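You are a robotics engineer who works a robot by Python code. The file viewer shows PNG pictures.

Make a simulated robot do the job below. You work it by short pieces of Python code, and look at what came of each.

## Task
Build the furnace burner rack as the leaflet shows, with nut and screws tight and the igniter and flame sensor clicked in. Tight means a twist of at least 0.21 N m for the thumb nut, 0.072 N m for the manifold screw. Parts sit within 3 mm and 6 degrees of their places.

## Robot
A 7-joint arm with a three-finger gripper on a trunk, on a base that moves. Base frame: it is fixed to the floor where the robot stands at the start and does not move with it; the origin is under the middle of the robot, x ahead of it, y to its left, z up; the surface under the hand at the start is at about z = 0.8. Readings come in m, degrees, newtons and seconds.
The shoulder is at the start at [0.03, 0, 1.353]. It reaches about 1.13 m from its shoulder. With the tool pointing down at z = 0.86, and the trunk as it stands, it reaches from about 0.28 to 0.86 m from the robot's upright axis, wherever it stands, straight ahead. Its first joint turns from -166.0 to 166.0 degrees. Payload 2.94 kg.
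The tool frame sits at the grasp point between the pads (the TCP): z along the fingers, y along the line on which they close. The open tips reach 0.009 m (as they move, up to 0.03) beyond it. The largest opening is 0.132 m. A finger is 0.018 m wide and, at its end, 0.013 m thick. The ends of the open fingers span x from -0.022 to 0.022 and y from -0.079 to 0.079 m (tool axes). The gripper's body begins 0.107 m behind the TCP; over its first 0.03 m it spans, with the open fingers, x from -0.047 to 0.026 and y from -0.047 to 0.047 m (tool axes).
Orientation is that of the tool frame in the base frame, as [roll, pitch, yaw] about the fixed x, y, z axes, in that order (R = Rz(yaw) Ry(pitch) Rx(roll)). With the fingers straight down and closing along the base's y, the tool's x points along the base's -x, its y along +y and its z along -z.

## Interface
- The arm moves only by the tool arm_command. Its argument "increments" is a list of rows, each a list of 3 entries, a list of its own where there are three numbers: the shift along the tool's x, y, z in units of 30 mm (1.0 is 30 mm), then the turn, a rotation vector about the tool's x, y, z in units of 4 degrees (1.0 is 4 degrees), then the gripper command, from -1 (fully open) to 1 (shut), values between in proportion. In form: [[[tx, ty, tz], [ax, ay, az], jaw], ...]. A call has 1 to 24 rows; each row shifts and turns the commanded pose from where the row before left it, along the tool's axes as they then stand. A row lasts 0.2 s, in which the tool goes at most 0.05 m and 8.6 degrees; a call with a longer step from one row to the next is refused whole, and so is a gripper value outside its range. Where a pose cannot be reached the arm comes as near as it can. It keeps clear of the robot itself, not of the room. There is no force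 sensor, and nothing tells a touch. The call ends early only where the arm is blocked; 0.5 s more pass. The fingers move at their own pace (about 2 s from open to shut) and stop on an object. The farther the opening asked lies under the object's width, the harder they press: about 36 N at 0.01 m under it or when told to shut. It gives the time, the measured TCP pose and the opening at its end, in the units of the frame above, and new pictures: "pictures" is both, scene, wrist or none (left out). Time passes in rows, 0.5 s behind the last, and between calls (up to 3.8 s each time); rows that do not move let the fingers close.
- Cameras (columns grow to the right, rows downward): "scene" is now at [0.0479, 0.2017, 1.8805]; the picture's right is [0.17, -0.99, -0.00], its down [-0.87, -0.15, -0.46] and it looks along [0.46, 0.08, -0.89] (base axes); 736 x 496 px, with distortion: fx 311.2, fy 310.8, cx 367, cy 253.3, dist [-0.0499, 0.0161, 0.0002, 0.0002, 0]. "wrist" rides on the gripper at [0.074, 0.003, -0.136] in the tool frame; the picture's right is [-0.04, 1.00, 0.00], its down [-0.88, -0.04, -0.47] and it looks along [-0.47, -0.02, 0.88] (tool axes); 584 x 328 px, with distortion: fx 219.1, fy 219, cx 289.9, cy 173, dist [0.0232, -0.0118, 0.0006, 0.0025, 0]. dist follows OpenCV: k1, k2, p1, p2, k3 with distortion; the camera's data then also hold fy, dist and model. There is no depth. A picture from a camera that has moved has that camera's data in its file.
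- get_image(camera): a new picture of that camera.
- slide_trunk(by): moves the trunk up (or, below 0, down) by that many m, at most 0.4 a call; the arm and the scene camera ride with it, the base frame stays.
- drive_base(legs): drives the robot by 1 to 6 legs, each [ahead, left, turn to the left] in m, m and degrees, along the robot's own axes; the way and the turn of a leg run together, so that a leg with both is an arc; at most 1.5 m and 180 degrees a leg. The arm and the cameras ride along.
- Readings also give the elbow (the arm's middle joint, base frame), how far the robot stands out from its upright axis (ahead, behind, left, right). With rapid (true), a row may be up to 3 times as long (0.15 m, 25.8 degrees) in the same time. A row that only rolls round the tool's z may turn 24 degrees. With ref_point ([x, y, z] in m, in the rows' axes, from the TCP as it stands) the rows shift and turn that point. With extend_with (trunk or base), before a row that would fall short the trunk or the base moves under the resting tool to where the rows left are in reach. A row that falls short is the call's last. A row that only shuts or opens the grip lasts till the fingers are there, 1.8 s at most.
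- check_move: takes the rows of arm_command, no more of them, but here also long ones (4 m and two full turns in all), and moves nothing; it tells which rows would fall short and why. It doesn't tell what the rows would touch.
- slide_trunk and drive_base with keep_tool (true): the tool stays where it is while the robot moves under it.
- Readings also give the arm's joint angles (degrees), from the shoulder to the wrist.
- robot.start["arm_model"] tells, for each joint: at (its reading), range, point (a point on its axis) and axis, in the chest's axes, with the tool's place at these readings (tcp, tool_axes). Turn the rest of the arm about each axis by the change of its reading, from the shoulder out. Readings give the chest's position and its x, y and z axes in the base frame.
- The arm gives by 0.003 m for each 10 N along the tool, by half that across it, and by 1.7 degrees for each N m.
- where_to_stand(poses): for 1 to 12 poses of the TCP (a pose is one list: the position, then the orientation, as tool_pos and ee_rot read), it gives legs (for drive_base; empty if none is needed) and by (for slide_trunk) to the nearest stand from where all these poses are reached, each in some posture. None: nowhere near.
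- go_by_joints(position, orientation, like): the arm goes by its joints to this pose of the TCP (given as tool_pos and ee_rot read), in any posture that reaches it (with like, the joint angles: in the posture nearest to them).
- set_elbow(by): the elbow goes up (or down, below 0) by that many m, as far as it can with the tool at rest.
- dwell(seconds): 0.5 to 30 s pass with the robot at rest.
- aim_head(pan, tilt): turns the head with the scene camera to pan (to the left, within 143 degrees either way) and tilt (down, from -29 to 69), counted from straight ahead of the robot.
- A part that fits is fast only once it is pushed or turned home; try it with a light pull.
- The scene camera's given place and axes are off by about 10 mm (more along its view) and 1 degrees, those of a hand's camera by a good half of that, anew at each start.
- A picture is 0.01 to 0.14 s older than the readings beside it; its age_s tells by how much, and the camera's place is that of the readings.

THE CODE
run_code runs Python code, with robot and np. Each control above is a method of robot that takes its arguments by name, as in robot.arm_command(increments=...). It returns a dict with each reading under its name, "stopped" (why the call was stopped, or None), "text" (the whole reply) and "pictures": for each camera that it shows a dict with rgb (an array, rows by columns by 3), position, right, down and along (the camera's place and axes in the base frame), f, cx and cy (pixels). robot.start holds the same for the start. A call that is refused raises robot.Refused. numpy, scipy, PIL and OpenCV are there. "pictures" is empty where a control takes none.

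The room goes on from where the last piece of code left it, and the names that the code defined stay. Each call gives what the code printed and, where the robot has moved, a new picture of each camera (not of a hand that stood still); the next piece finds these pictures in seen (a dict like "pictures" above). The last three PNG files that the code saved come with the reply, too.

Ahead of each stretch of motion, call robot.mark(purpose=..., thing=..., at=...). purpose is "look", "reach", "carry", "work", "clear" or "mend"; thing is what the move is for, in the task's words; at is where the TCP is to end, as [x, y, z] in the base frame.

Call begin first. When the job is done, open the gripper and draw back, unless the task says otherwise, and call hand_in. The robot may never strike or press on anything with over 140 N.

Request:
begin()

```text
The code runs in /workdir/runs/start0.
t: 0.0
tool_pos: [0.5145, -0.156, 1.1437]
ee_rot: [-179.9, -0.1, -179.9]
finger_gap: 0.1323
joint angles: [18.1, 9.7, 31.5, 100.6, 0.1, 38.0, -18.2]
elbow: [0.2363, -0.0701, 1.7158]
trunk travel left (down, up): [-0.417, 0.123]
robot x, y, heading: [0.0004, -0.0015, 0.3]
stands out: [0.578, 0.27, 0.284, 0.27]
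chest position: [0.0059, -0.0005, 1.3518]
chest axes: [[1.0, 0.0, -0.0041], [0.0, 1.0, 0.0002], [0.0041, -0.0002, 1.0]]
head pan, tilt: [9.8, 62.2]
at 0 s; pictures: scene, wrist
```

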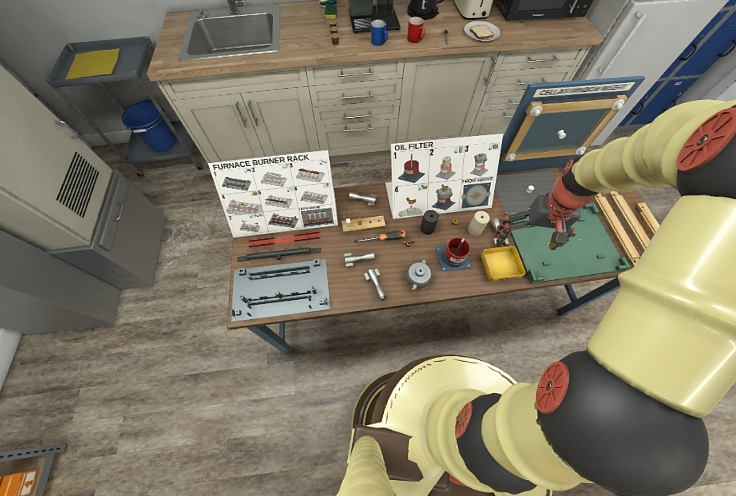

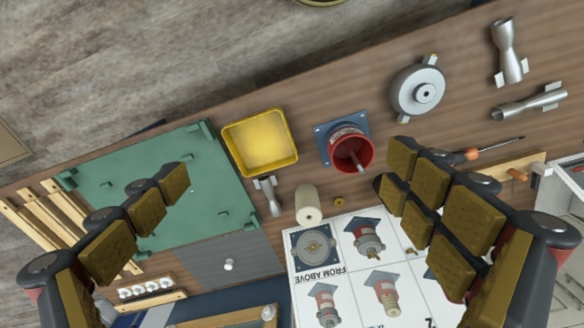

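```python
import cv2, json
from PIL import Image
print(robot.start.keys())
for k,v in robot.start.items():
    if k!='pictures': print(k, v)
P=robot.start['pictures']
for c in P:
    print(c,{k:v for k,v in P[c].items() if k!='rgb'})
def crop(p,box,s,name):
    im=Image.fromarray(p['rgb'] if isinstance(p,dict) else p).crop(box)
    im=im.resize((int(im.width*s),int(im.height*s)),Image.LANCZOS); im.save(name)
crop(P['scene'],(200,140,350,245),8,'a.png')
crop(P['scene'],(220,180,450,330),6,'b.png')
```

```text
dict_keys(['stopped', 'text', 't', 'tool_pos', 'ee_rot', 'finger_gap', 'joint angles', 'elbow', 'trunk travel left (down, up)', 'robot x, y, heading', 'stands out', 'chest position', 'chest axes', 'head pan, tilt', 'pictures', 'arm_model'])
stopped None
text t: 0.0
tool_pos: [0.5145, -0.156, 1.1437]
ee_rot: [-179.9, -0.1, -179.9]
finger_gap: 0.1323
joint angles: [18.1, 9.7, 31.5, 100.6, 0.1, 38.0, -18.2]
elbow: [0.2363, -0.0701, 1.7158]
trunk travel left (down, up): [-0.417, 0.123]
robot x, y, heading: [0.0004, -0.0015, 0.3]
stands out: [0.578, 0.27, 0.284, 0.27]
chest position: [0.0059, -0.0005, 1.3518]
chest axes: [[1.0, 0.0, -0.0041], [0.0, 1.0, 0.0002], [0.0041, -0.0002, 1.0]]
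head pan, tilt: [9.8, 62.2]
t 0.0
tool_pos [0.5145, -0.156, 1.1437]
ee_rot [-179.9, -0.1, -179.9]
finger_gap 0.1323
joint angles [18.1, 9.7, 31.5, 100.6, 0.1, 38.0, -18.2]
elbow [0.2363, -0.0701, 1.7158]
trunk travel left (down, up) [-0.417, 0.123]
robot x, y, heading [0.0004, -0.0015, 0.3]
stands out [0.578, 0.27, 0.284, 0.27]
chest position [0.0059, -0.0005, 1.3518]
chest axes [[1.0, 0.0, -0.0041], [0.0, 1.0, 0.0002], [0.0041, -0.0002, 1.0]]
head pan, tilt [9.8, 62.2]
arm_model {'at': [18.13, 9.74, 31.55, 100.56, 0.09, 37.97, -18.21], 'range': [[-164.0, 164.0], [-84.0, 118.0], [-26.0, 95.0], [2.0, 147.0], [-164.0, 164.0], [-115.0, 115.0], [-172.0, 172.0]], 'point': [[0.0251, 0.0002, -0.1768], [0.0244, 0.0003, 0.0012], [0.0594, -0.0115, 0.2217], [0.2288, -0.067, 0.363], [0.3377, -0.1026, 0.2853], [0.5034, -0.1566, 0.0652], [0.5039, -0.1566, -0.0048]], 'axis': [[0.0041, -0.0002, -1.0], [0.3111, 0.9504, 0.0011], [0.3111, 0.9504, 0.0011], [0.3111, 0.9504, 0.0011], [0.5903, -0.1924, -0.7839], [0.3123, 0.95, 0.0021], [0.0074, -0.0002, -1.0]], 'slides': [False, False, False, False, False, False, False], 'tcp': [0.5054, -0.1567, -0.2028], 'tool_axes': [[-1.0, -0.0001, -0.0074], [-0.0001, 1.0, -0.0002], [0.0074, -0.0002, -1.0]]}
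scene {'position': array([0.0479, 0.2017, 1.8805]), 'right': array([ 1.704e-01, -9.854e-01, -9.000e-04]), 'down': array([-0.8733, -0.1506, -0.4633]), 'along': array([ 0.4564,  0.0797, -0.8862]), 'f': 311.2, 'cx': 367.0, 'cy': 253.3, 'fy': 310.8, 'dist': array([-0.0499,  0.0161,  0.0002,  0.0002,  0.    ]), 'model': 'radial', 'age_s': 0.039}
wrist {'position': array([ 0.4417, -0.1545,  1.2801]), 'right': array([0.0428, 0.9991, 0.0018]), 'down': array([ 0.8788, -0.0385,  0.4757]), 'along': array([ 0.4753, -0.0188, -0.8796]), 'f': 219.1, 'cx': 289.9, 'cy': 173.0, 'fy': 219.0, 'dist': array([ 0.0232, -0.0118,  0.0006,  0.0025,  0.    ]), 'model': 'radial', 'age_s': 0.052}
at 0 s; pictures: a.png, b.png
```

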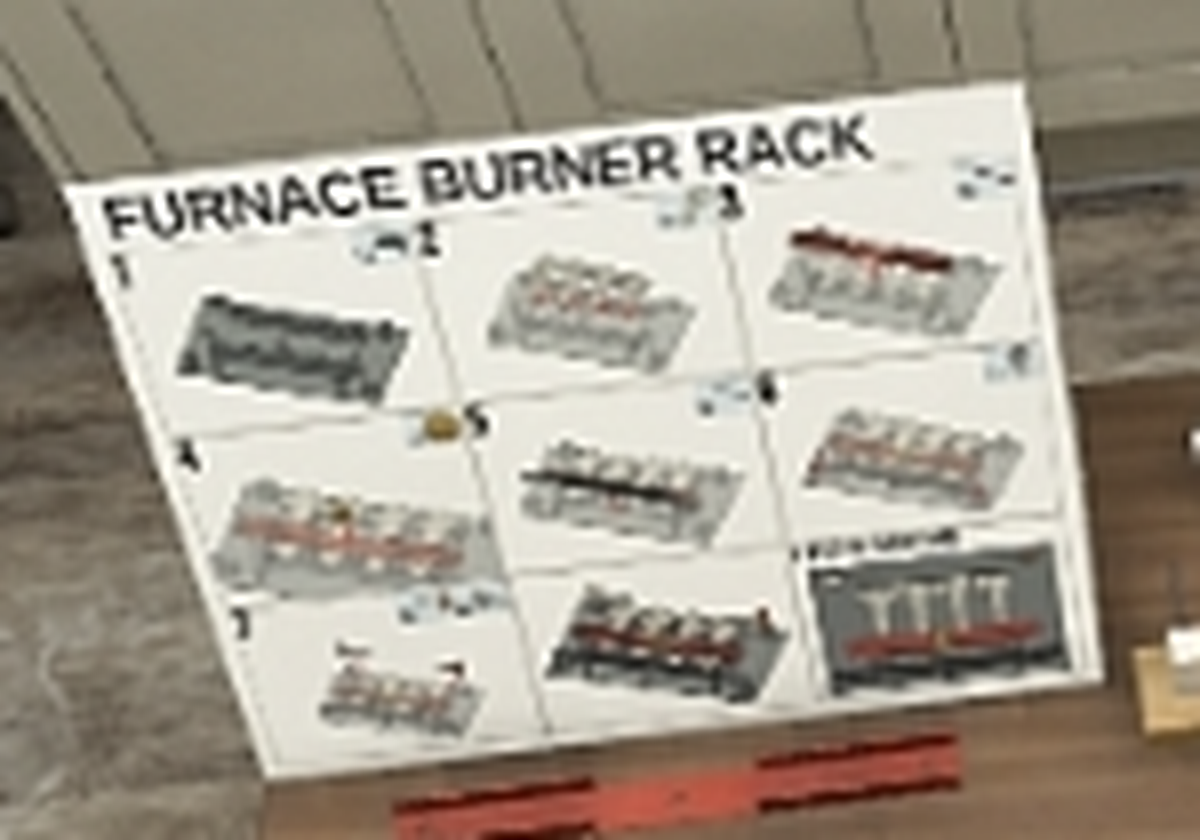

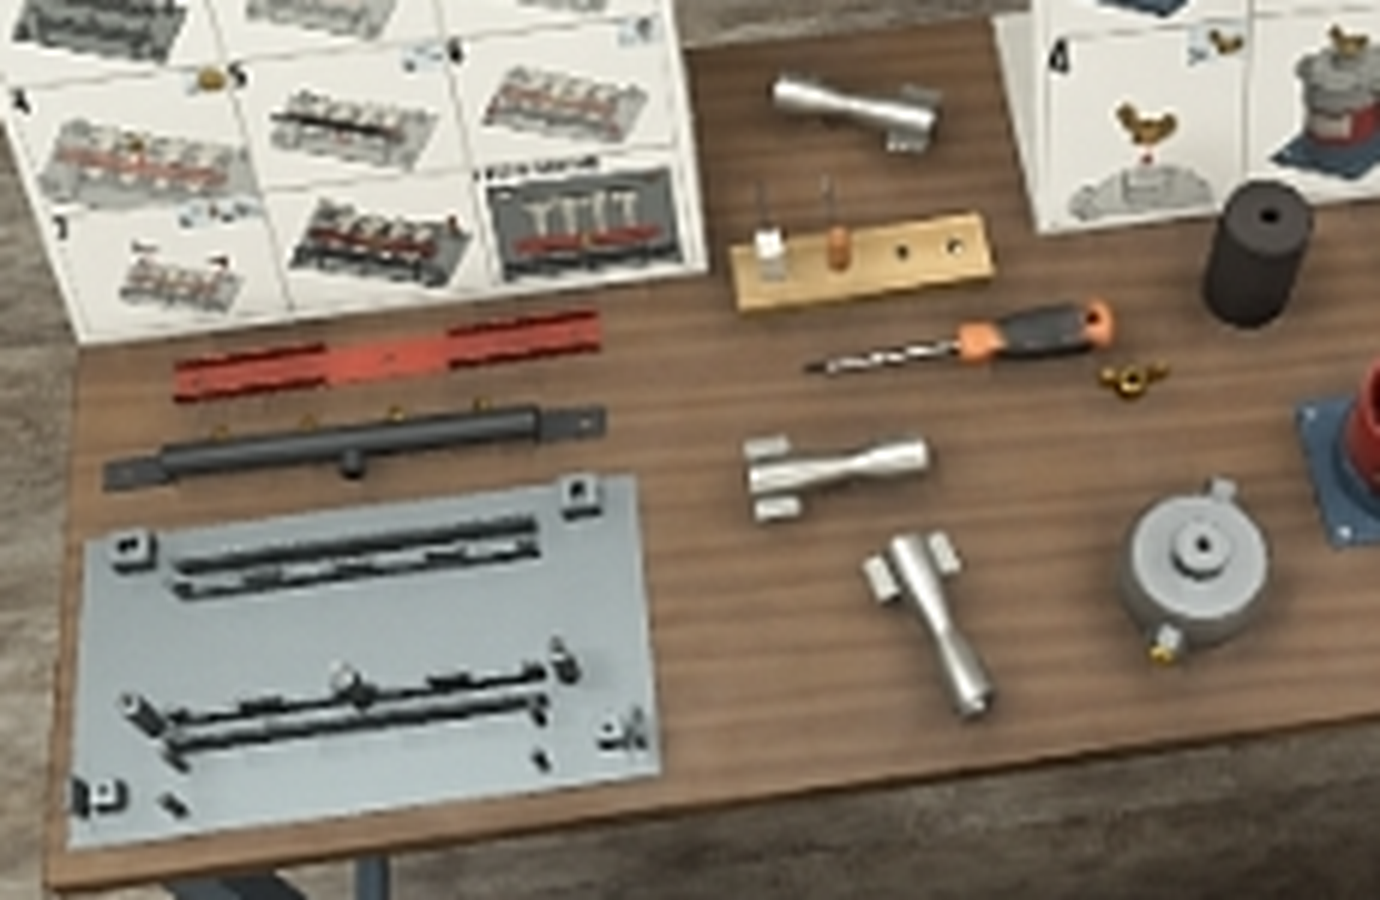

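```python
from scipy.spatial.transform import Rotation as Rot
def Kd(p):
    K=np.array([[p['f'],0,p['cx']],[0,p.get('fy',p['f']),p['cy']],[0,0,1.]]); return K,np.array(p['dist'],float)
def Rc(p):
    M=np.array([p['right'],p['down'],p['along']],float).T
    U,_,Vt=np.linalg.svd(M); return U@Vt
def ray(p,uv):
    K,d=Kd(p); n=cv2.undistortPointsIter(np.array(uv,float).reshape(-1,1,2),K,d,None,None,(3,50,1e-9)).reshape(-1,2)
    r=np.c_[n,np.ones(len(n))]@Rc(p).T
    return r/np.linalg.norm(r,axis=1,keepdims=True)
def onz(p,uv,z):
    r=ray(p,uv); o=np.array(p['position']); t=(z-o[2])/r[:,2]
    out=o+r*t[:,None]
    return out if len(out)>1 else out[0]
def proj(p,X):
    K,d=Kd(p); X=np.array(X,float).reshape(-1,3); Xc=(X-np.array(p['position']))@Rc(p)
    uv,_=cv2.projectPoints(Xc,np.zeros(3),np.zeros(3),K,d); uv=uv.reshape(-1,2)
    return uv if len(uv)>1 else uv[0]
np.set_printoptions(precision=4,suppress=True,linewidth=160)
S0=P['scene'];W0=P['wrist']
pts={'tab FL':(227.5,328),'tab FR':(633,274),'tab BL?':(233,238),'base FL':(231.5,321),'base FR':(330,309),'base BR':(326,259),'base BL':(234,270),'red L':(249,243),'red R':(320,235),'man L':(237,259),'man R':(321,250),'b1':(360,258),'b2':(375,284),'b3':(362,199),'block':(363,224),'driver':(380,237),'leaf L':(233,238),'leaf R':(338,225),'wing':(408,243),'nut':(455,221),'b4':(497,228)}
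for k,v in pts.items(): print(k,onz(S0,v,0.8))
crop(S0,(400,190,560,300),7,'a.png')
crop(W0,(200,0,584,328),3,'b.png')
```

```text
tab FL [0.2282 0.7323 0.8   ]
tab FR [ 0.6908 -0.7364  0.8   ]
tab BL? [0.5811 0.8472 0.8   ]
base FL [0.2546 0.7273 0.8   ]
base FR [0.3592 0.3913 0.8   ]
base BR [0.5526 0.4516 0.8   ]
base BL [0.446  0.7907 0.8   ]
red L [0.5699 0.7741 0.8   ]
red R [0.6545 0.5007 0.8   ]
man L [0.4931 0.7963 0.8   ]
man R [0.588  0.4802 0.8   ]
b1 [0.5794 0.3222 0.8   ]
b2 [0.482  0.2475 0.8   ]
b3 [0.8618 0.3653 0.8   ]
block [0.7361 0.3384 0.8   ]
driver [0.6864 0.2599 0.8   ]
leaf L [0.5811 0.8472 0.8   ]
leaf R [0.7138 0.439  0.8   ]
wing [0.6779 0.1456 0.8   ]
nut [ 0.8162 -0.036   0.8   ]
b4 [ 0.8118 -0.2097  0.8   ]
at 0 s; pictures: a.png, b.png
```

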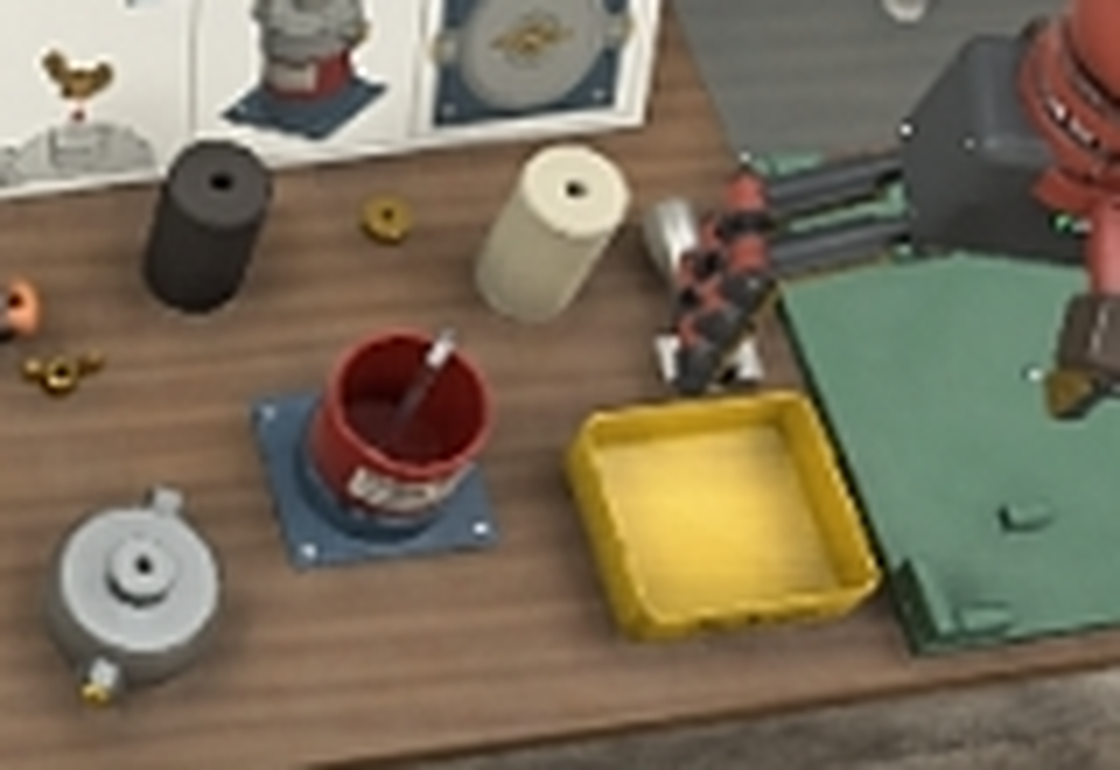

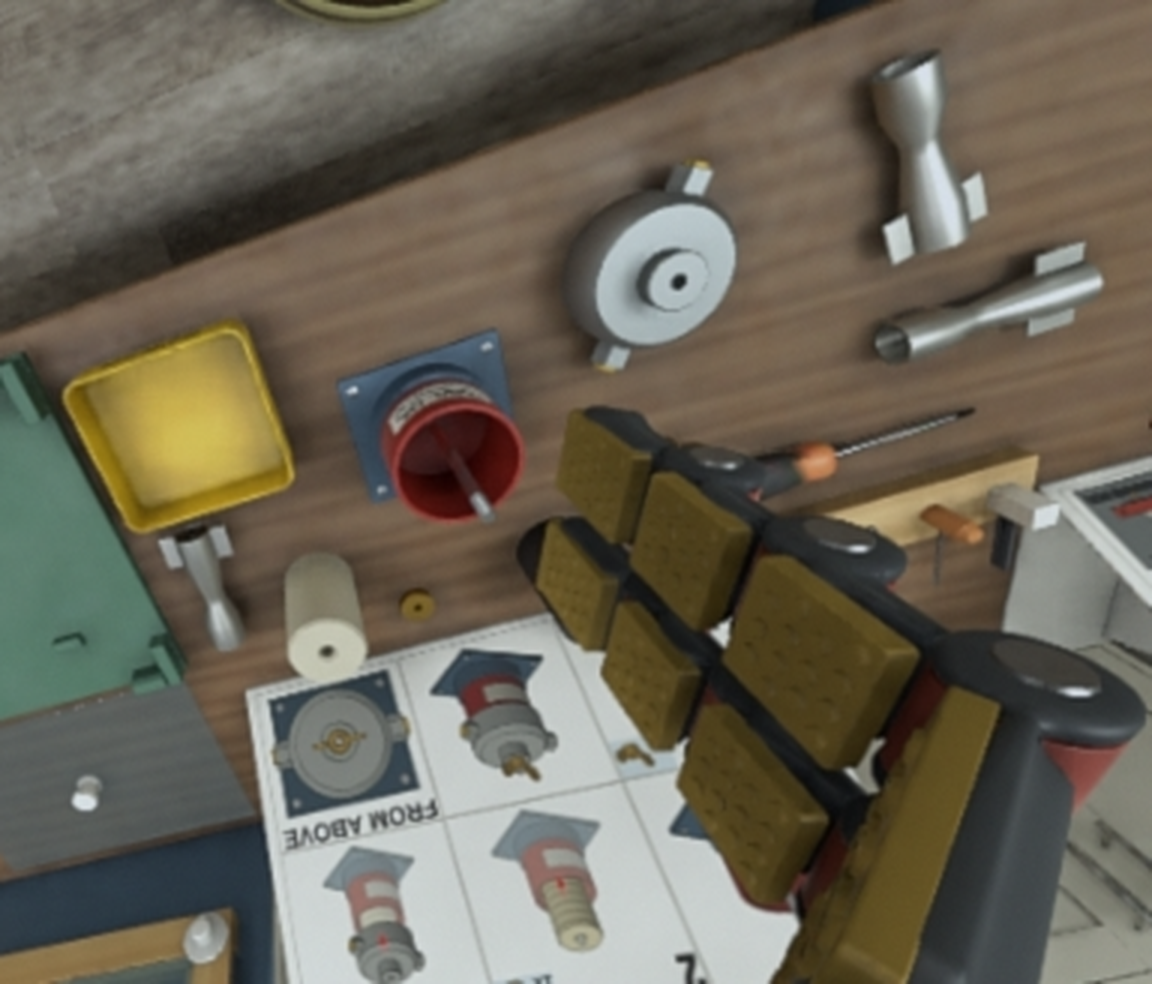

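```python
import pickle, os
LOG=[]   # all pictures with readings
def keep(r,tag):
    for c,p in r.get('pictures',{}).items():
        q=dict(p); q['cam']=c; q['tag']=tag; q['tool_pos']=r.get('tool_pos'); q['ee_rot']=r.get('ee_rot'); q['gap']=r.get('finger_gap'); q['joints']=r.get('joint angles')
        LOG.append(q)
keep(robot.start,'start')
th=np.radians(37.2)
V=np.array([[np.sin(th),-(1-np.cos(th))],[1-np.cos(th),np.sin(th)]])/th
leg=np.linalg.solve(V,[0.060,0.177]); print(leg)
robot.mark(purpose='look',thing='burner rack and its leaflet',at=[0.563,0.366,1.144])
r=robot.drive_base(legs=[[float(leg[0]),float(leg[1]),37.2]]); print(r['text']); keep(r,'drive')
r=robot.slide_trunk(by=-0.28,keep_tool=True); print(r['text'])
last=r
```

```text
[0.1153 0.1513]
t: 2.8
tool_pos: [0.5669, 0.3639, 1.1438]
ee_rot: [-180.0, -0.1, -142.6]
finger_gap: 0.1323
joint angles: [18.1, 9.8, 31.5, 100.5, 0.1, 38.0, -18.1]
elbow: [0.2936, 0.2652, 1.7133]
trunk travel left (down, up): [-0.417, 0.123]
robot x, y, heading: [0.0637, 0.1793, 37.6]
stands out: [0.578, 0.288, 0.285, 0.27]
chest position: [0.0669, 0.1801, 1.3525]
chest axes: [[0.7945, 0.6073, -0.0043], [-0.6073, 0.7945, 0.0], [0.0034, 0.0027, 1.0]]
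head pan, tilt: [9.8, 62.2]
t: 8.9
tool_pos: [0.5668, 0.3635, 1.1436]
ee_rot: [-180.0, -0.1, -142.6]
finger_gap: 0.1323
joint angles: [18.1, -2.8, 21.2, 89.2, 0.0, 72.2, -18.1]
elbow: [0.1806, 0.2276, 1.5008]
trunk travel left (down, up): [-0.137, 0.403]
robot x, y, heading: [0.0637, 0.1792, 37.6]
stands out: [0.569, 0.288, 0.285, 0.27]
chest position: [0.0647, 0.1785, 1.0766]
chest axes: [[0.7945, 0.6072, -0.0034], [-0.6072, 0.7945, 0.0], [0.0028, 0.0021, 1.0]]
head pan, tilt: [9.8, 62.2]
at 9 s; pictures: scene, wrist
```

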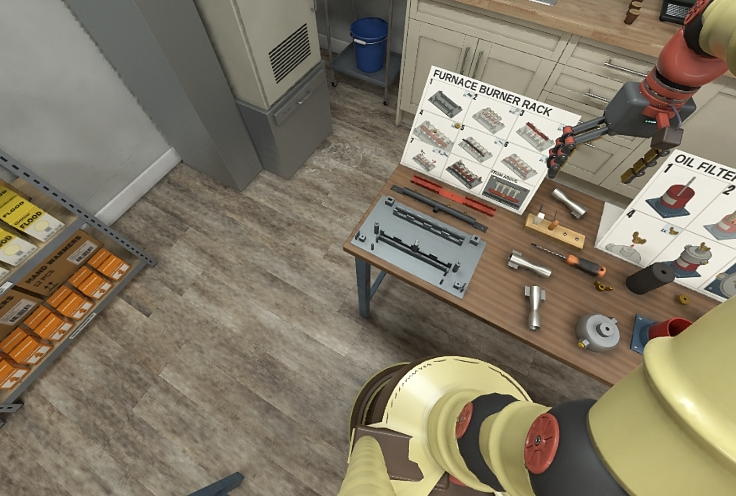

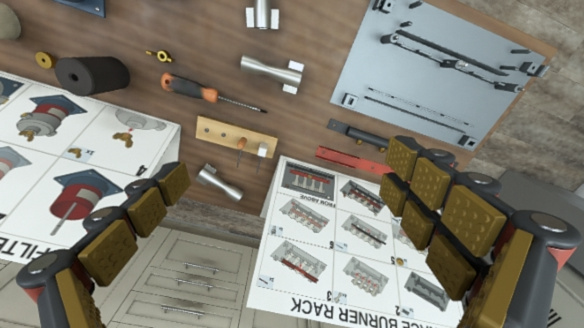

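```python
def snap(tag,cams=('scene','wrist')):
    out=[]
    for c in cams:
        q=dict(seen[c]); q['cam']=c;q['tag']=tag;q['tool_pos']=last['tool_pos'];q['ee_rot']=last['ee_rot'];q['gap']=last['finger_gap'];q['joints']=last['joint angles']
        LOG.append(q); out.append(q)
    return out
S1,W1=snap('stand')
print({k:v for k,v in S1.items() if k!='rgb'})
def cropr(p,box,s,name,rot=0):
    im=Image.fromarray(p['rgb'] if isinstance(p,dict) else p).crop(box)
    im=im.resize((int(im.width*s),int(im.height*s)),Image.BICUBIC)
    if rot: im=im.rotate(rot,expand=True)
    im.save(name)
cropr(S1,(390,55,590,225),6,'a.png')
cropr(S1,(340,165,520,305),7,'b.png')
cropr(W1,(240,140,470,328),6,'c.png',180)
```

```text
{'position': array([-0.0239,  0.3646,  1.6052]), 'right': array([ 0.7337, -0.6794, -0.0006]), 'down': array([-0.6021, -0.6498, -0.4638]), 'along': array([ 0.3147,  0.3407, -0.8859]), 'f': 311.2, 'cx': 367.0, 'cy': 253.3, 'fy': 310.8, 'dist': array([-0.0499,  0.0161,  0.0002,  0.0002,  0.    ]), 'model': 'radial', 'age_s': 0.027, 'cam': 'scene', 'tag': 'stand', 'tool_pos': [0.5668, 0.3635, 1.1436], 'ee_rot': [-180.0, -0.1, -142.6], 'gap': 0.1323, 'joints': [18.1, -2.8, 21.2, 89.2, 0.0, 72.2, -18.1]}
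at 9 s; pictures: a.png, b.png, c.png
```

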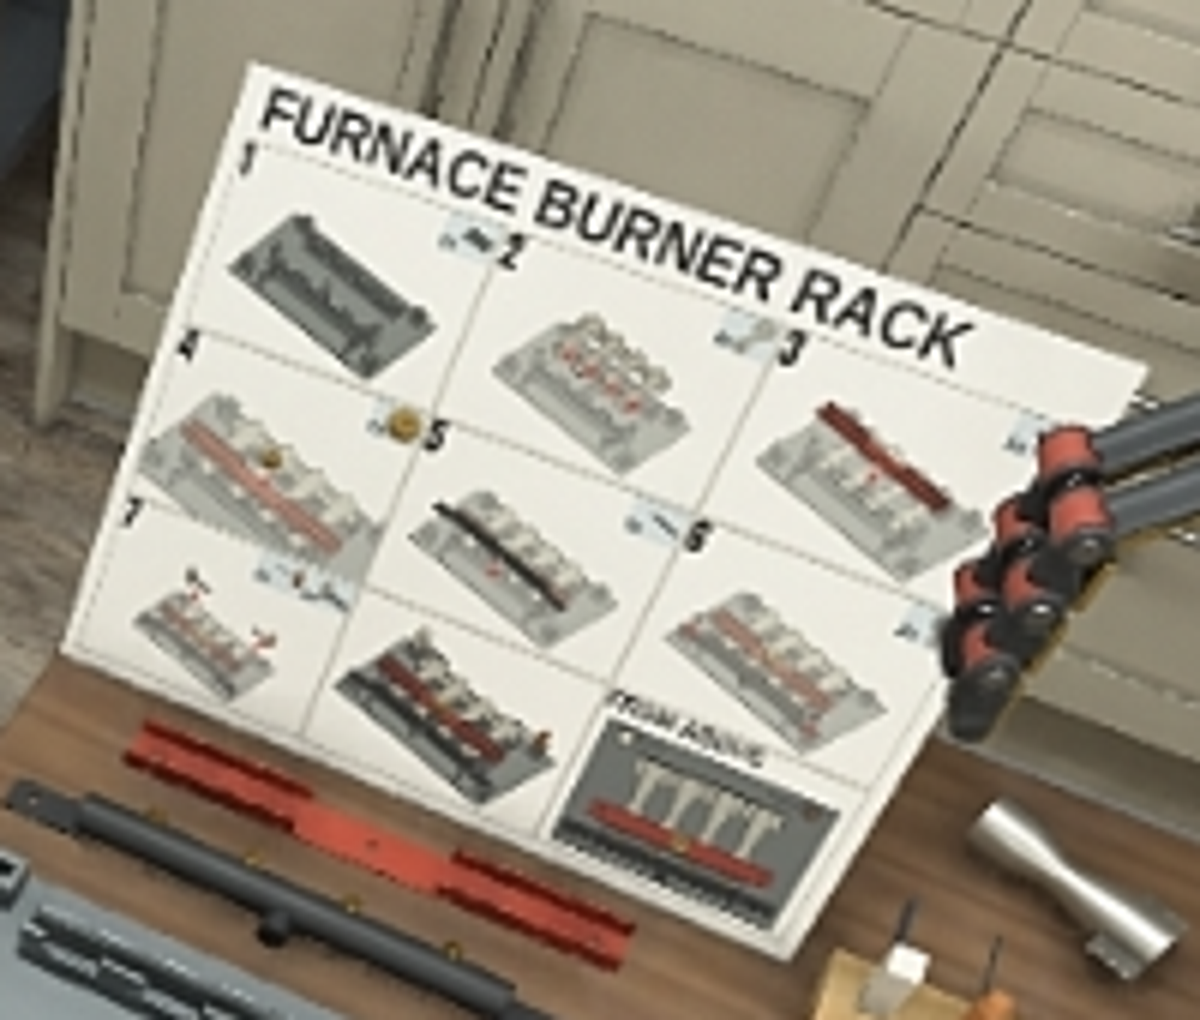

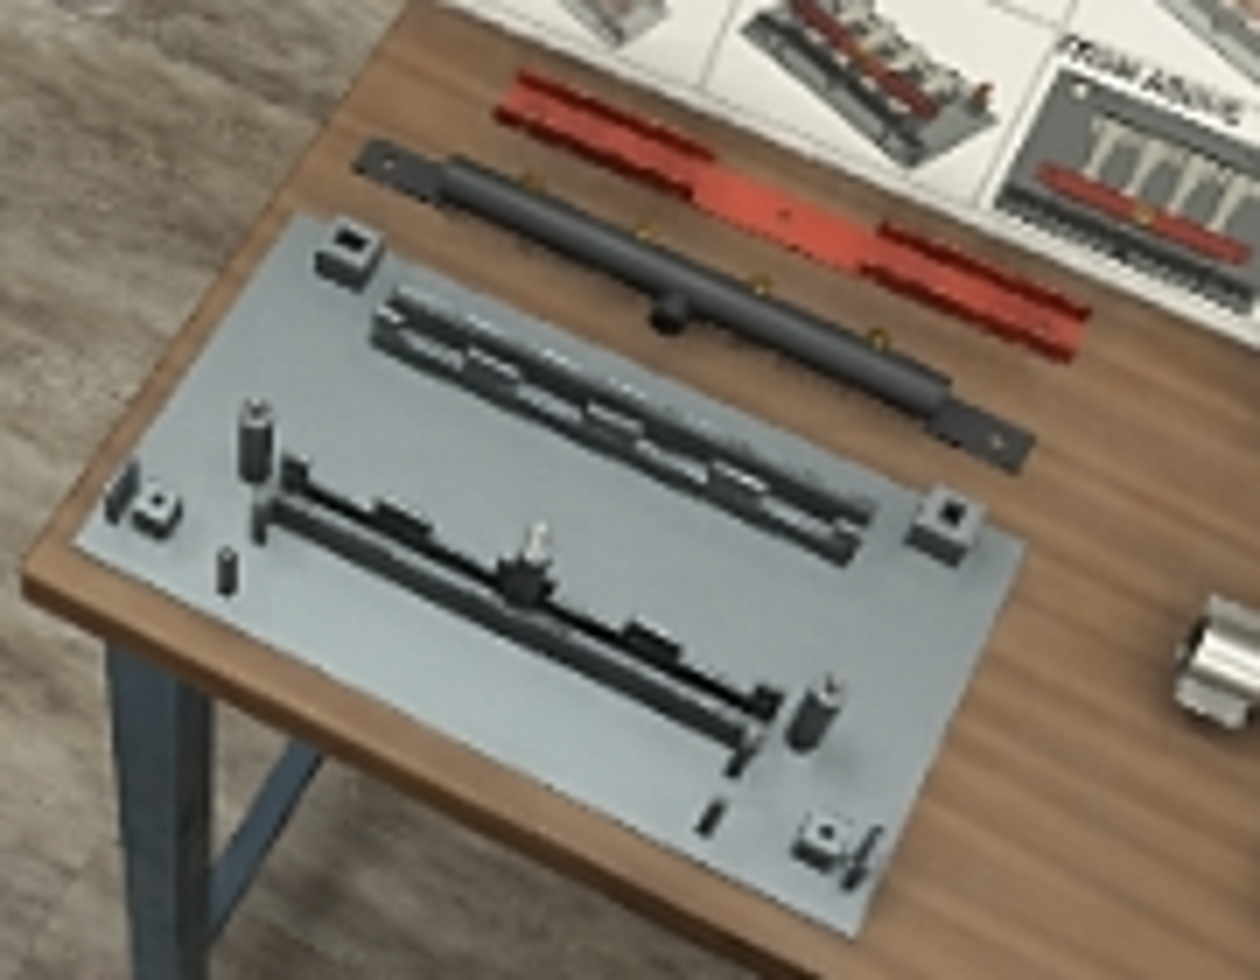

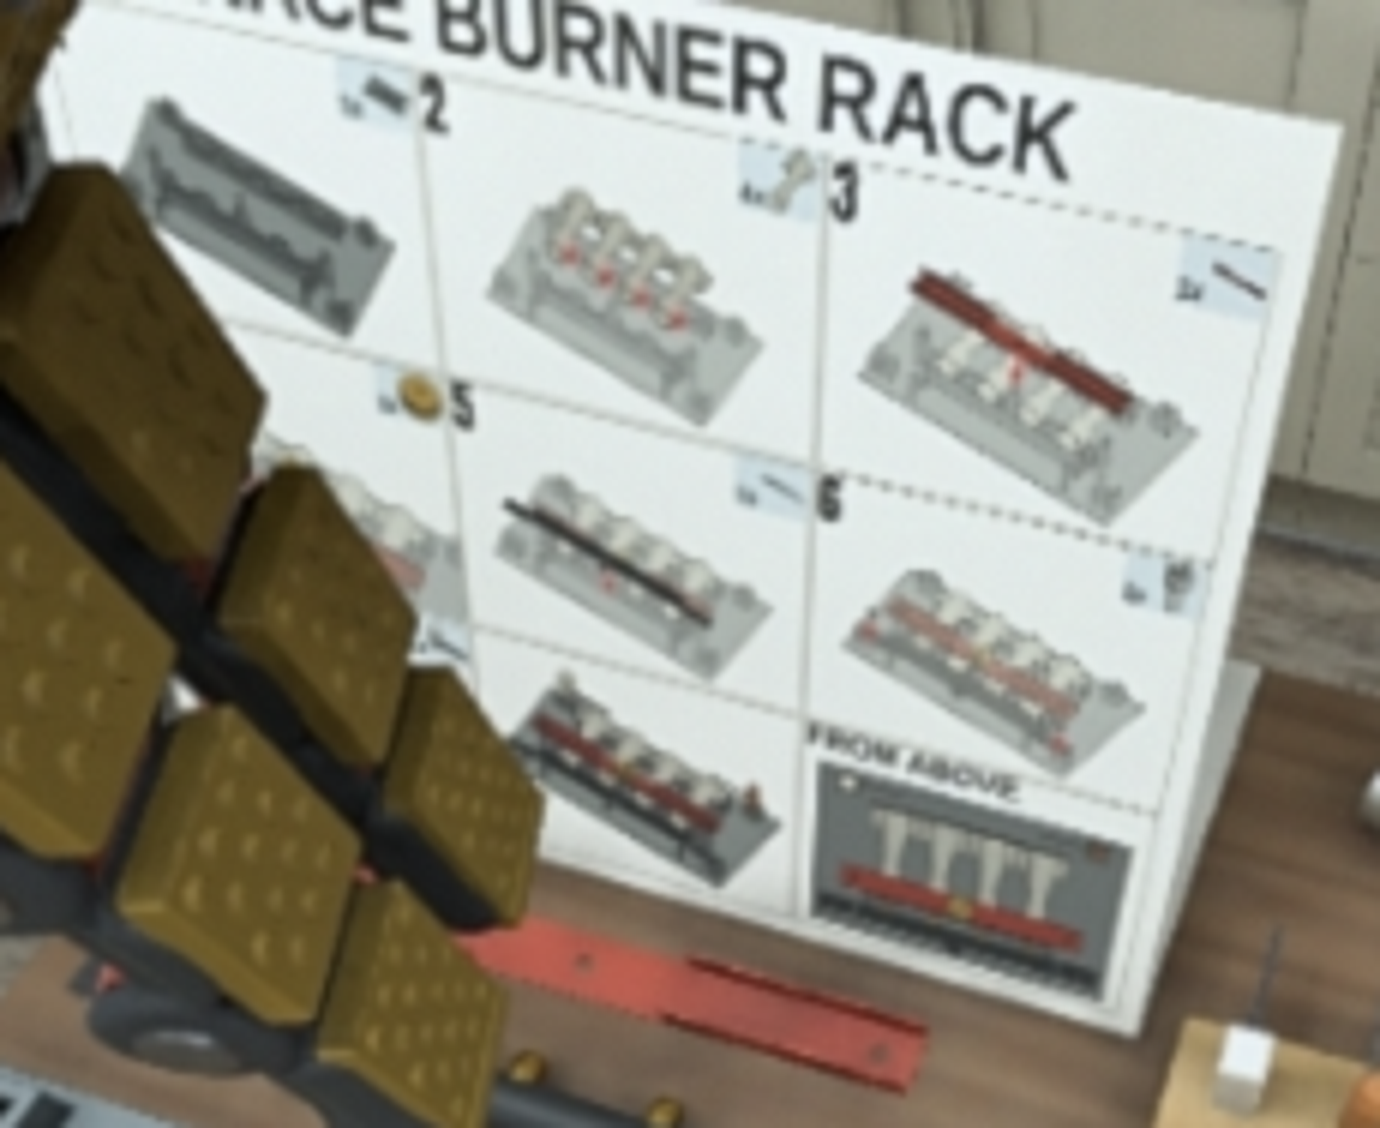

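```python
YAW0=17.5
RB=Rot.from_euler('z',YAW0,degrees=True).as_matrix()   # bench -> base
def toB(x): return np.array(x,float)@RB
def toW(x): return np.array(x,float)@RB.T
def tri(obs):
    A=np.zeros((3,3));b=np.zeros(3)
    for p,uv in obs:
        d=ray(p,uv)[0];M=np.eye(3)-np.outer(d,d);A+=M;b+=M@np.array(p['position'])
    X=np.linalg.solve(A,b)
    return X,[np.round(proj(p,X)-np.array(uv),1) for p,uv in obs]
def cp(box,s,xy): return (box[0]+(xy[0]+.5)/s-.5, box[1]+(xy[1]+.5)/s-.5)
def cpr(box,s,xy): return (box[2]-(xy[0]+.5)/s-.5, box[3]-(xy[1]+.5)/s-.5)
for n,a,b,c in [('TR',(1022,83),(1148,366),(1342,125)),('BR',(1103,680),(790,960),(1138,1037)),('TL',(65,186),(248,62),None),('BL',(268,778),(62,652),None)]:
    o=[(S0,cp((200,140),8,a)),(S1,cp((390,55),6,b))]
    if c: o.append((W1,cpr((240,140,470,328),6,c)))
    X,e=tri(o);print(n,toB(X),e)
for n,a,b in [('FL',(68,848),(75,542)),('FR',(660,773),(855,938)),('BR',(636,477),(1028,542)),('BL',(84,541),(298,212))]:
    X,e=tri([(S0,cp((220,180),6,a)),(S1,cp((340,165),7,b))]);print(n,toB(X),e, toB(onz(S1,cp((340,165),7,b),0.803)))
cropr(W1,(320,0,570,190),5,'a.png',180)
cropr(W1,(140,0,330,210),6,'b.png',180)
```

```text
TR [0.989  0.2039 1.046 ] [array([ 1. , -0.7]), array([-1.2,  2.4]), array([1.9, 3. ])]
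BR [0.7842 0.2042 0.831 ] [array([0.5, 2.2]), array([3.1, 2. ]), array([3.5, 6.1])]
TL [0.9671 0.6385 1.0656] [array([-1.1, -0.3]), array([0.8, 0.9])]
BL [0.8235 0.641  0.7888] [array([-0.7, -0.2]), array([0.5, 0.6])]
FL [0.4735 0.634  0.77  ] [array([-0.7, -0.3]), array([0.4, 0.7])] [0.4598 0.6253 0.803 ]
FR [0.4701 0.2684 0.7771] [array([0., 0.]), array([-0., -0.])] [0.4581 0.2711 0.803 ]
BR [0.6729 0.2691 0.7838] [array([-0.4, -0.4]), array([0.2, 0.7])] [0.6612 0.2725 0.803 ]
BL [0.6755 0.6319 0.7809] [array([-0.6, -0.2]), array([0.4, 0.6])] [0.6612 0.6267 0.803 ]
at 9 s; pictures: a.png, b.png
```

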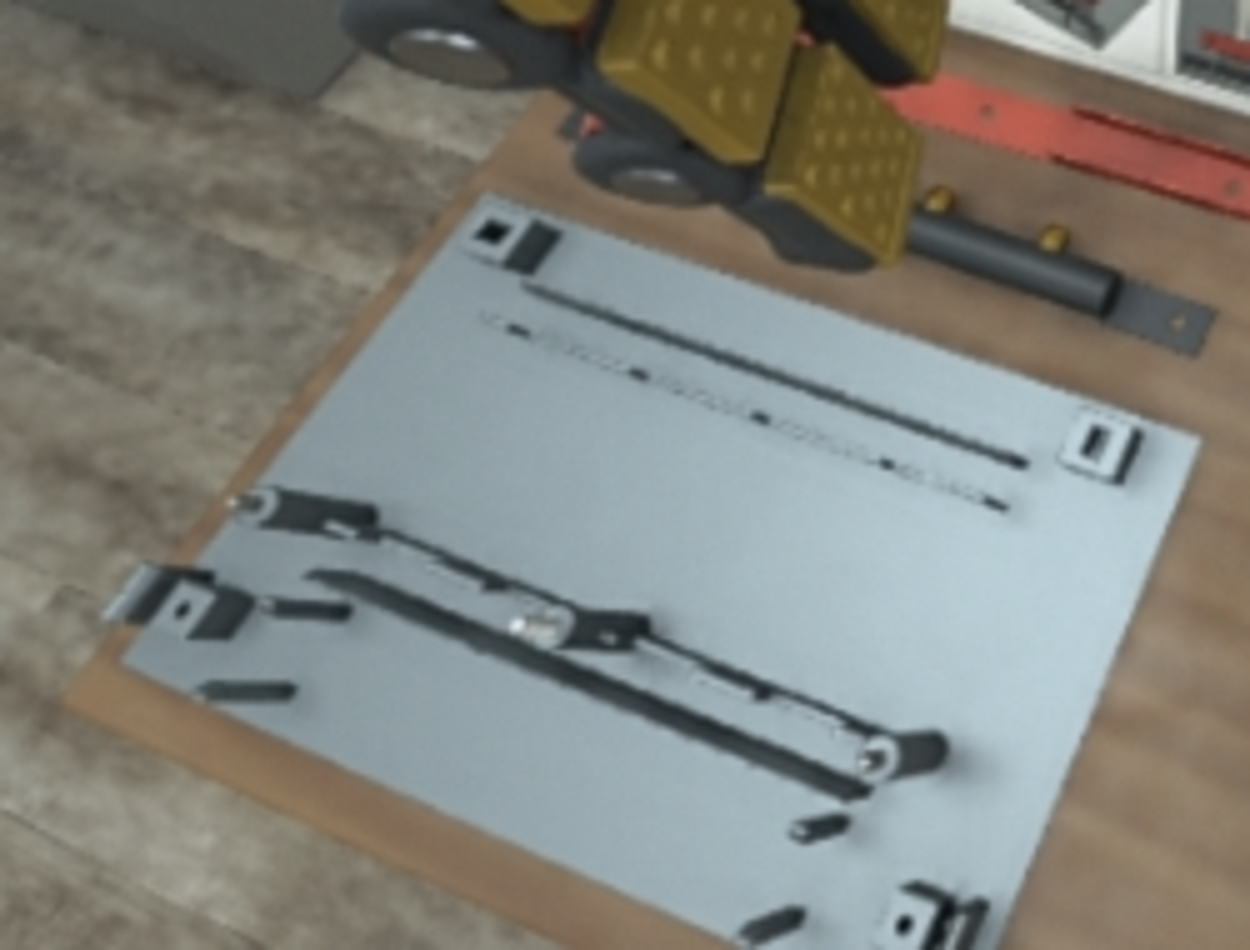

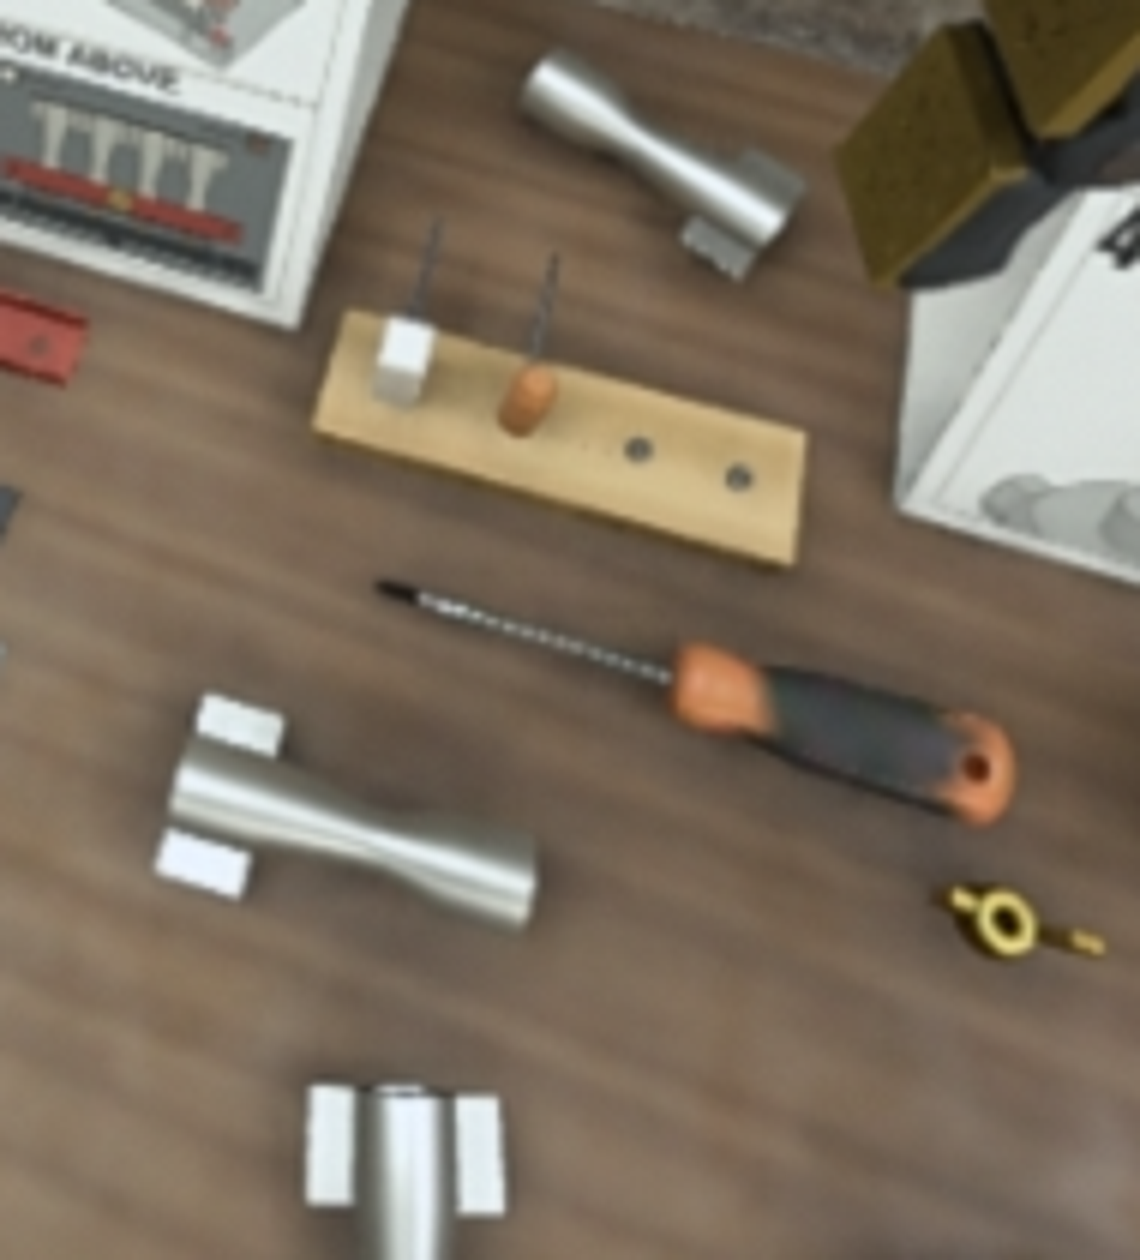

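```python
from scipy.spatial.transform import Slerp
R0=np.diag([-1.,1,-1])
def Rz(a): return Rot.from_euler('z',a,degrees=True).as_matrix()
def Ry(a): return Rot.from_euler('y',a,degrees=True).as_matrix()
def Rx(a): return Rot.from_euler('x',a,degrees=True).as_matrix()
def ori(yaw=0,lean=0,side=0): return Rz(yaw)@Ry(-lean)@Rx(side)@R0
def poseB(r=None):
    r=r or last
    return toB(r['tool_pos']), RB.T@Rot.from_euler('xyz',r['ee_rot'],degrees=True).as_matrix()
def ang(Ra,Rb): return np.degrees(Rot.from_matrix(Ra.T@Rb).magnitude())
JAW=-1.0
def gap2jaw(g): return float(np.clip(1-2*g/0.132,-1,1))
def path(p0,Rs0,wps,v=0.04,w=7.0,acc=3,blend=0.3,jaw0=None):
    """wps: list of dict(p,R,jaw,v). returns per-row poses"""
    nodes=[(np.array(p0),Rs0,JAW if jaw0 is None else jaw0)]; T=[0]
    for q in wps:
        pp,RR,jj=nodes[-1]
        p=np.array(q.get('p',pp),float);R=q.get('R',RR);j=q.get('jaw',jj)
        d=max(np.linalg.norm(p-pp)/q.get('v',v),ang(RR,R)/q.get('w',w),q.get('n',0),1e-3)
        nodes.append((p,R,j));T.append(T[-1]+d)
    T=np.array(T); ps=np.array([n[0] for n in nodes]); js=np.array([n[2] for n in nodes])
    sl=Slerp(T,Rot.from_matrix([n[1] for n in nodes]))
    n=int(np.ceil(T[-1]+acc-1-1e-6)); n=max(n,1)
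    sc=T[-1]/max(n-(acc-1),1e-6) if n>acc-1 else None
    out=[]
    for i in range(1,n+1):
        tt=np.clip((i-np.linspace(0,acc-1,9))*(sc if sc else T[-1]),0,T[-1]) if i<n else np.array([T[-1]])
        p=np.array([np.interp(tt,T,ps[:,k]).mean() for k in range(3)])
        R=sl(tt).mean().as_matrix()
        out.append((p,R,float(np.interp(tt.max(),T,js))))
    return out
def rows_of(p0,Rs0,seq):
    rows=[];p=np.array(p0);R=Rs0
    for q,Q,j in seq:
        t=R.T@(q-p)/0.03; a=np.degrees(Rot.from_matrix(R.T@Q).as_rotvec())/4
        rows.append([[float(x) for x in t],[float(x) for x in a],float(np.clip(j,-1,1))]);p=q;R=Q
    return rows
CMD=None
def show(r):
    p,R=poseB(r); e=Rot.from_matrix(R@R0).as_euler('xyz',degrees=True)
    s=f"t={r['t']} p={np.round(p,4)} yaw={e[2]:.1f} lean={-e[1]:.1f} side={e[0]:.1f} gap={r['finger_gap']} J={r['joint angles']} stop={r['stopped']}"
    if CMD is not None: s+=f" err_mm={np.round((p-CMD[0])*1000,1)} err_deg={np.round(np.degrees(Rot.from_matrix(R@CMD[1].T).as_rotvec()),2)}"
    print(s)
def send(seq,start=None,quiet=False,**kw):
    global last,CMD,JAW
    p0,Rs0=start if start is not None else poseB()
    rows=rows_of(p0,Rs0,seq)
    nc=int(np.ceil(len(rows)/24)); k=0
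    for c in range(nc):
        m=int(np.ceil((len(rows)-k)/(nc-c)))
        r=robot.arm_command(increments=rows[k:k+m],**kw); k+=m
        last=r; CMD=(seq[k-1][0],seq[k-1][1]); JAW=seq[k-1][2]
        if r['stopped']: print(r['text']); break
    if not quiet: show(r)
    return r
def check(seq,start=None):
    p0,Rs0=start if start is not None else poseB()
    if len(seq)>24: seq=[seq[int(i)] for i in np.round(np.linspace(0,len(seq)-1,24))]
    r=robot.check_move(increments=rows_of(p0,Rs0,seq)); print(r['text']); return r
def mark(purpose,thing,at): robot.mark(purpose=purpose,thing=thing,at=[float(x) for x in np.round(toW(at),4)])
CAMT=np.array([0.074,0.003,-0.136])
print(poseB())
R=ori(0,33); cam=np.array([0.675,0.425,1.045]); p=cam-R@CAMT; print(p)
seq=path(*poseB(),[dict(p=p,R=R)]); print(len(seq)); check(seq)
```

```text
(array([0.6499, 0.1762, 1.1436]), array([[-0.9403, -0.3404, -0.0016],
       [-0.3404,  0.9403, -0.0006],
       [ 0.0017, -0.    , -1.    ]]))
[0.8111 0.422  0.9712]
11
every row is in reach
at 9 s; pictures: scene, wrist
```

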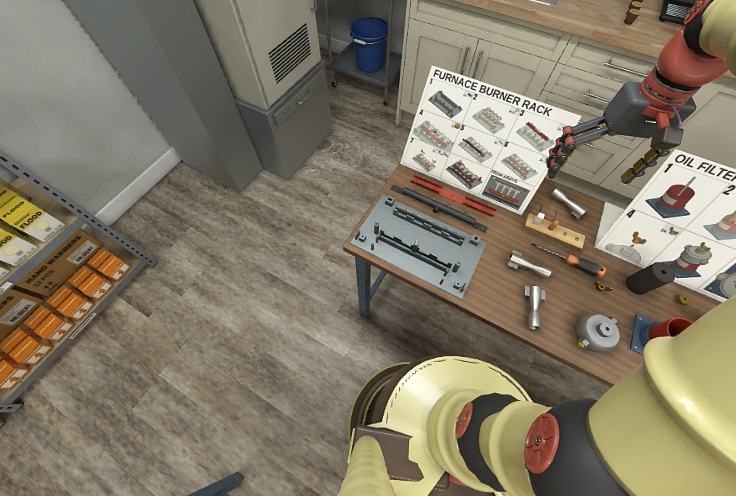

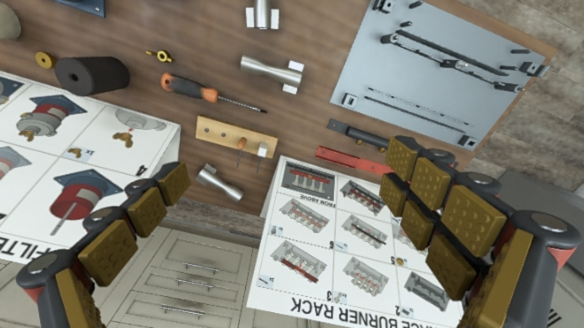

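```python
R=ori(0,33); cam=np.array([0.68,0.425,1.025]); p=cam-R@CAMT
mark('look','leaflet',p)
r=send(path(*poseB(),[dict(p=p,R=R)]))
```

```text
t=12.1 p=[0.8174 0.4239 0.9515] yaw=0.0 lean=33.0 side=0.1 gap=0.1323 J=[-6.4, 10.7, 39.3, 79.2, -35.4, 24.4, 55.4] stop=None err_mm=[1.3 1.9 0.3] err_deg=[ 0.08 -0.    0.05]
at 12 s; pictures: scene, wrist
```

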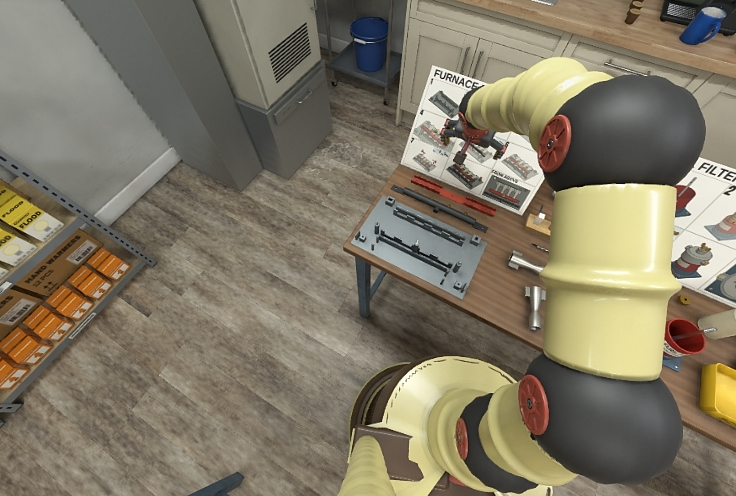

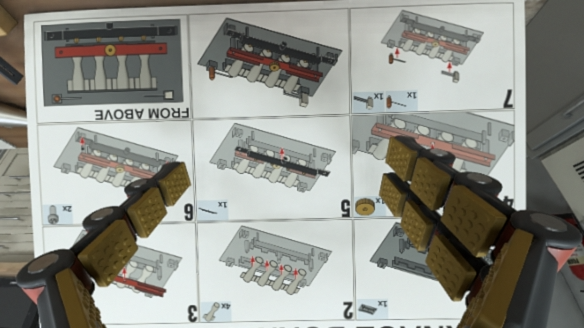

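```python
S2,W2=snap('leaflet')
r=robot.get_image(camera='wrist'); print(r['text'])
cropr(W2,(30,5,355,125),4.5,'a.png',180)
cropr(W2,(345,0,525,175),7,'b.png',180)
cropr(W2,(35,118,360,328),4.5,'c.png',180)
```

```text
taken
at 12 s; pictures: a.png, b.png, c.png
```

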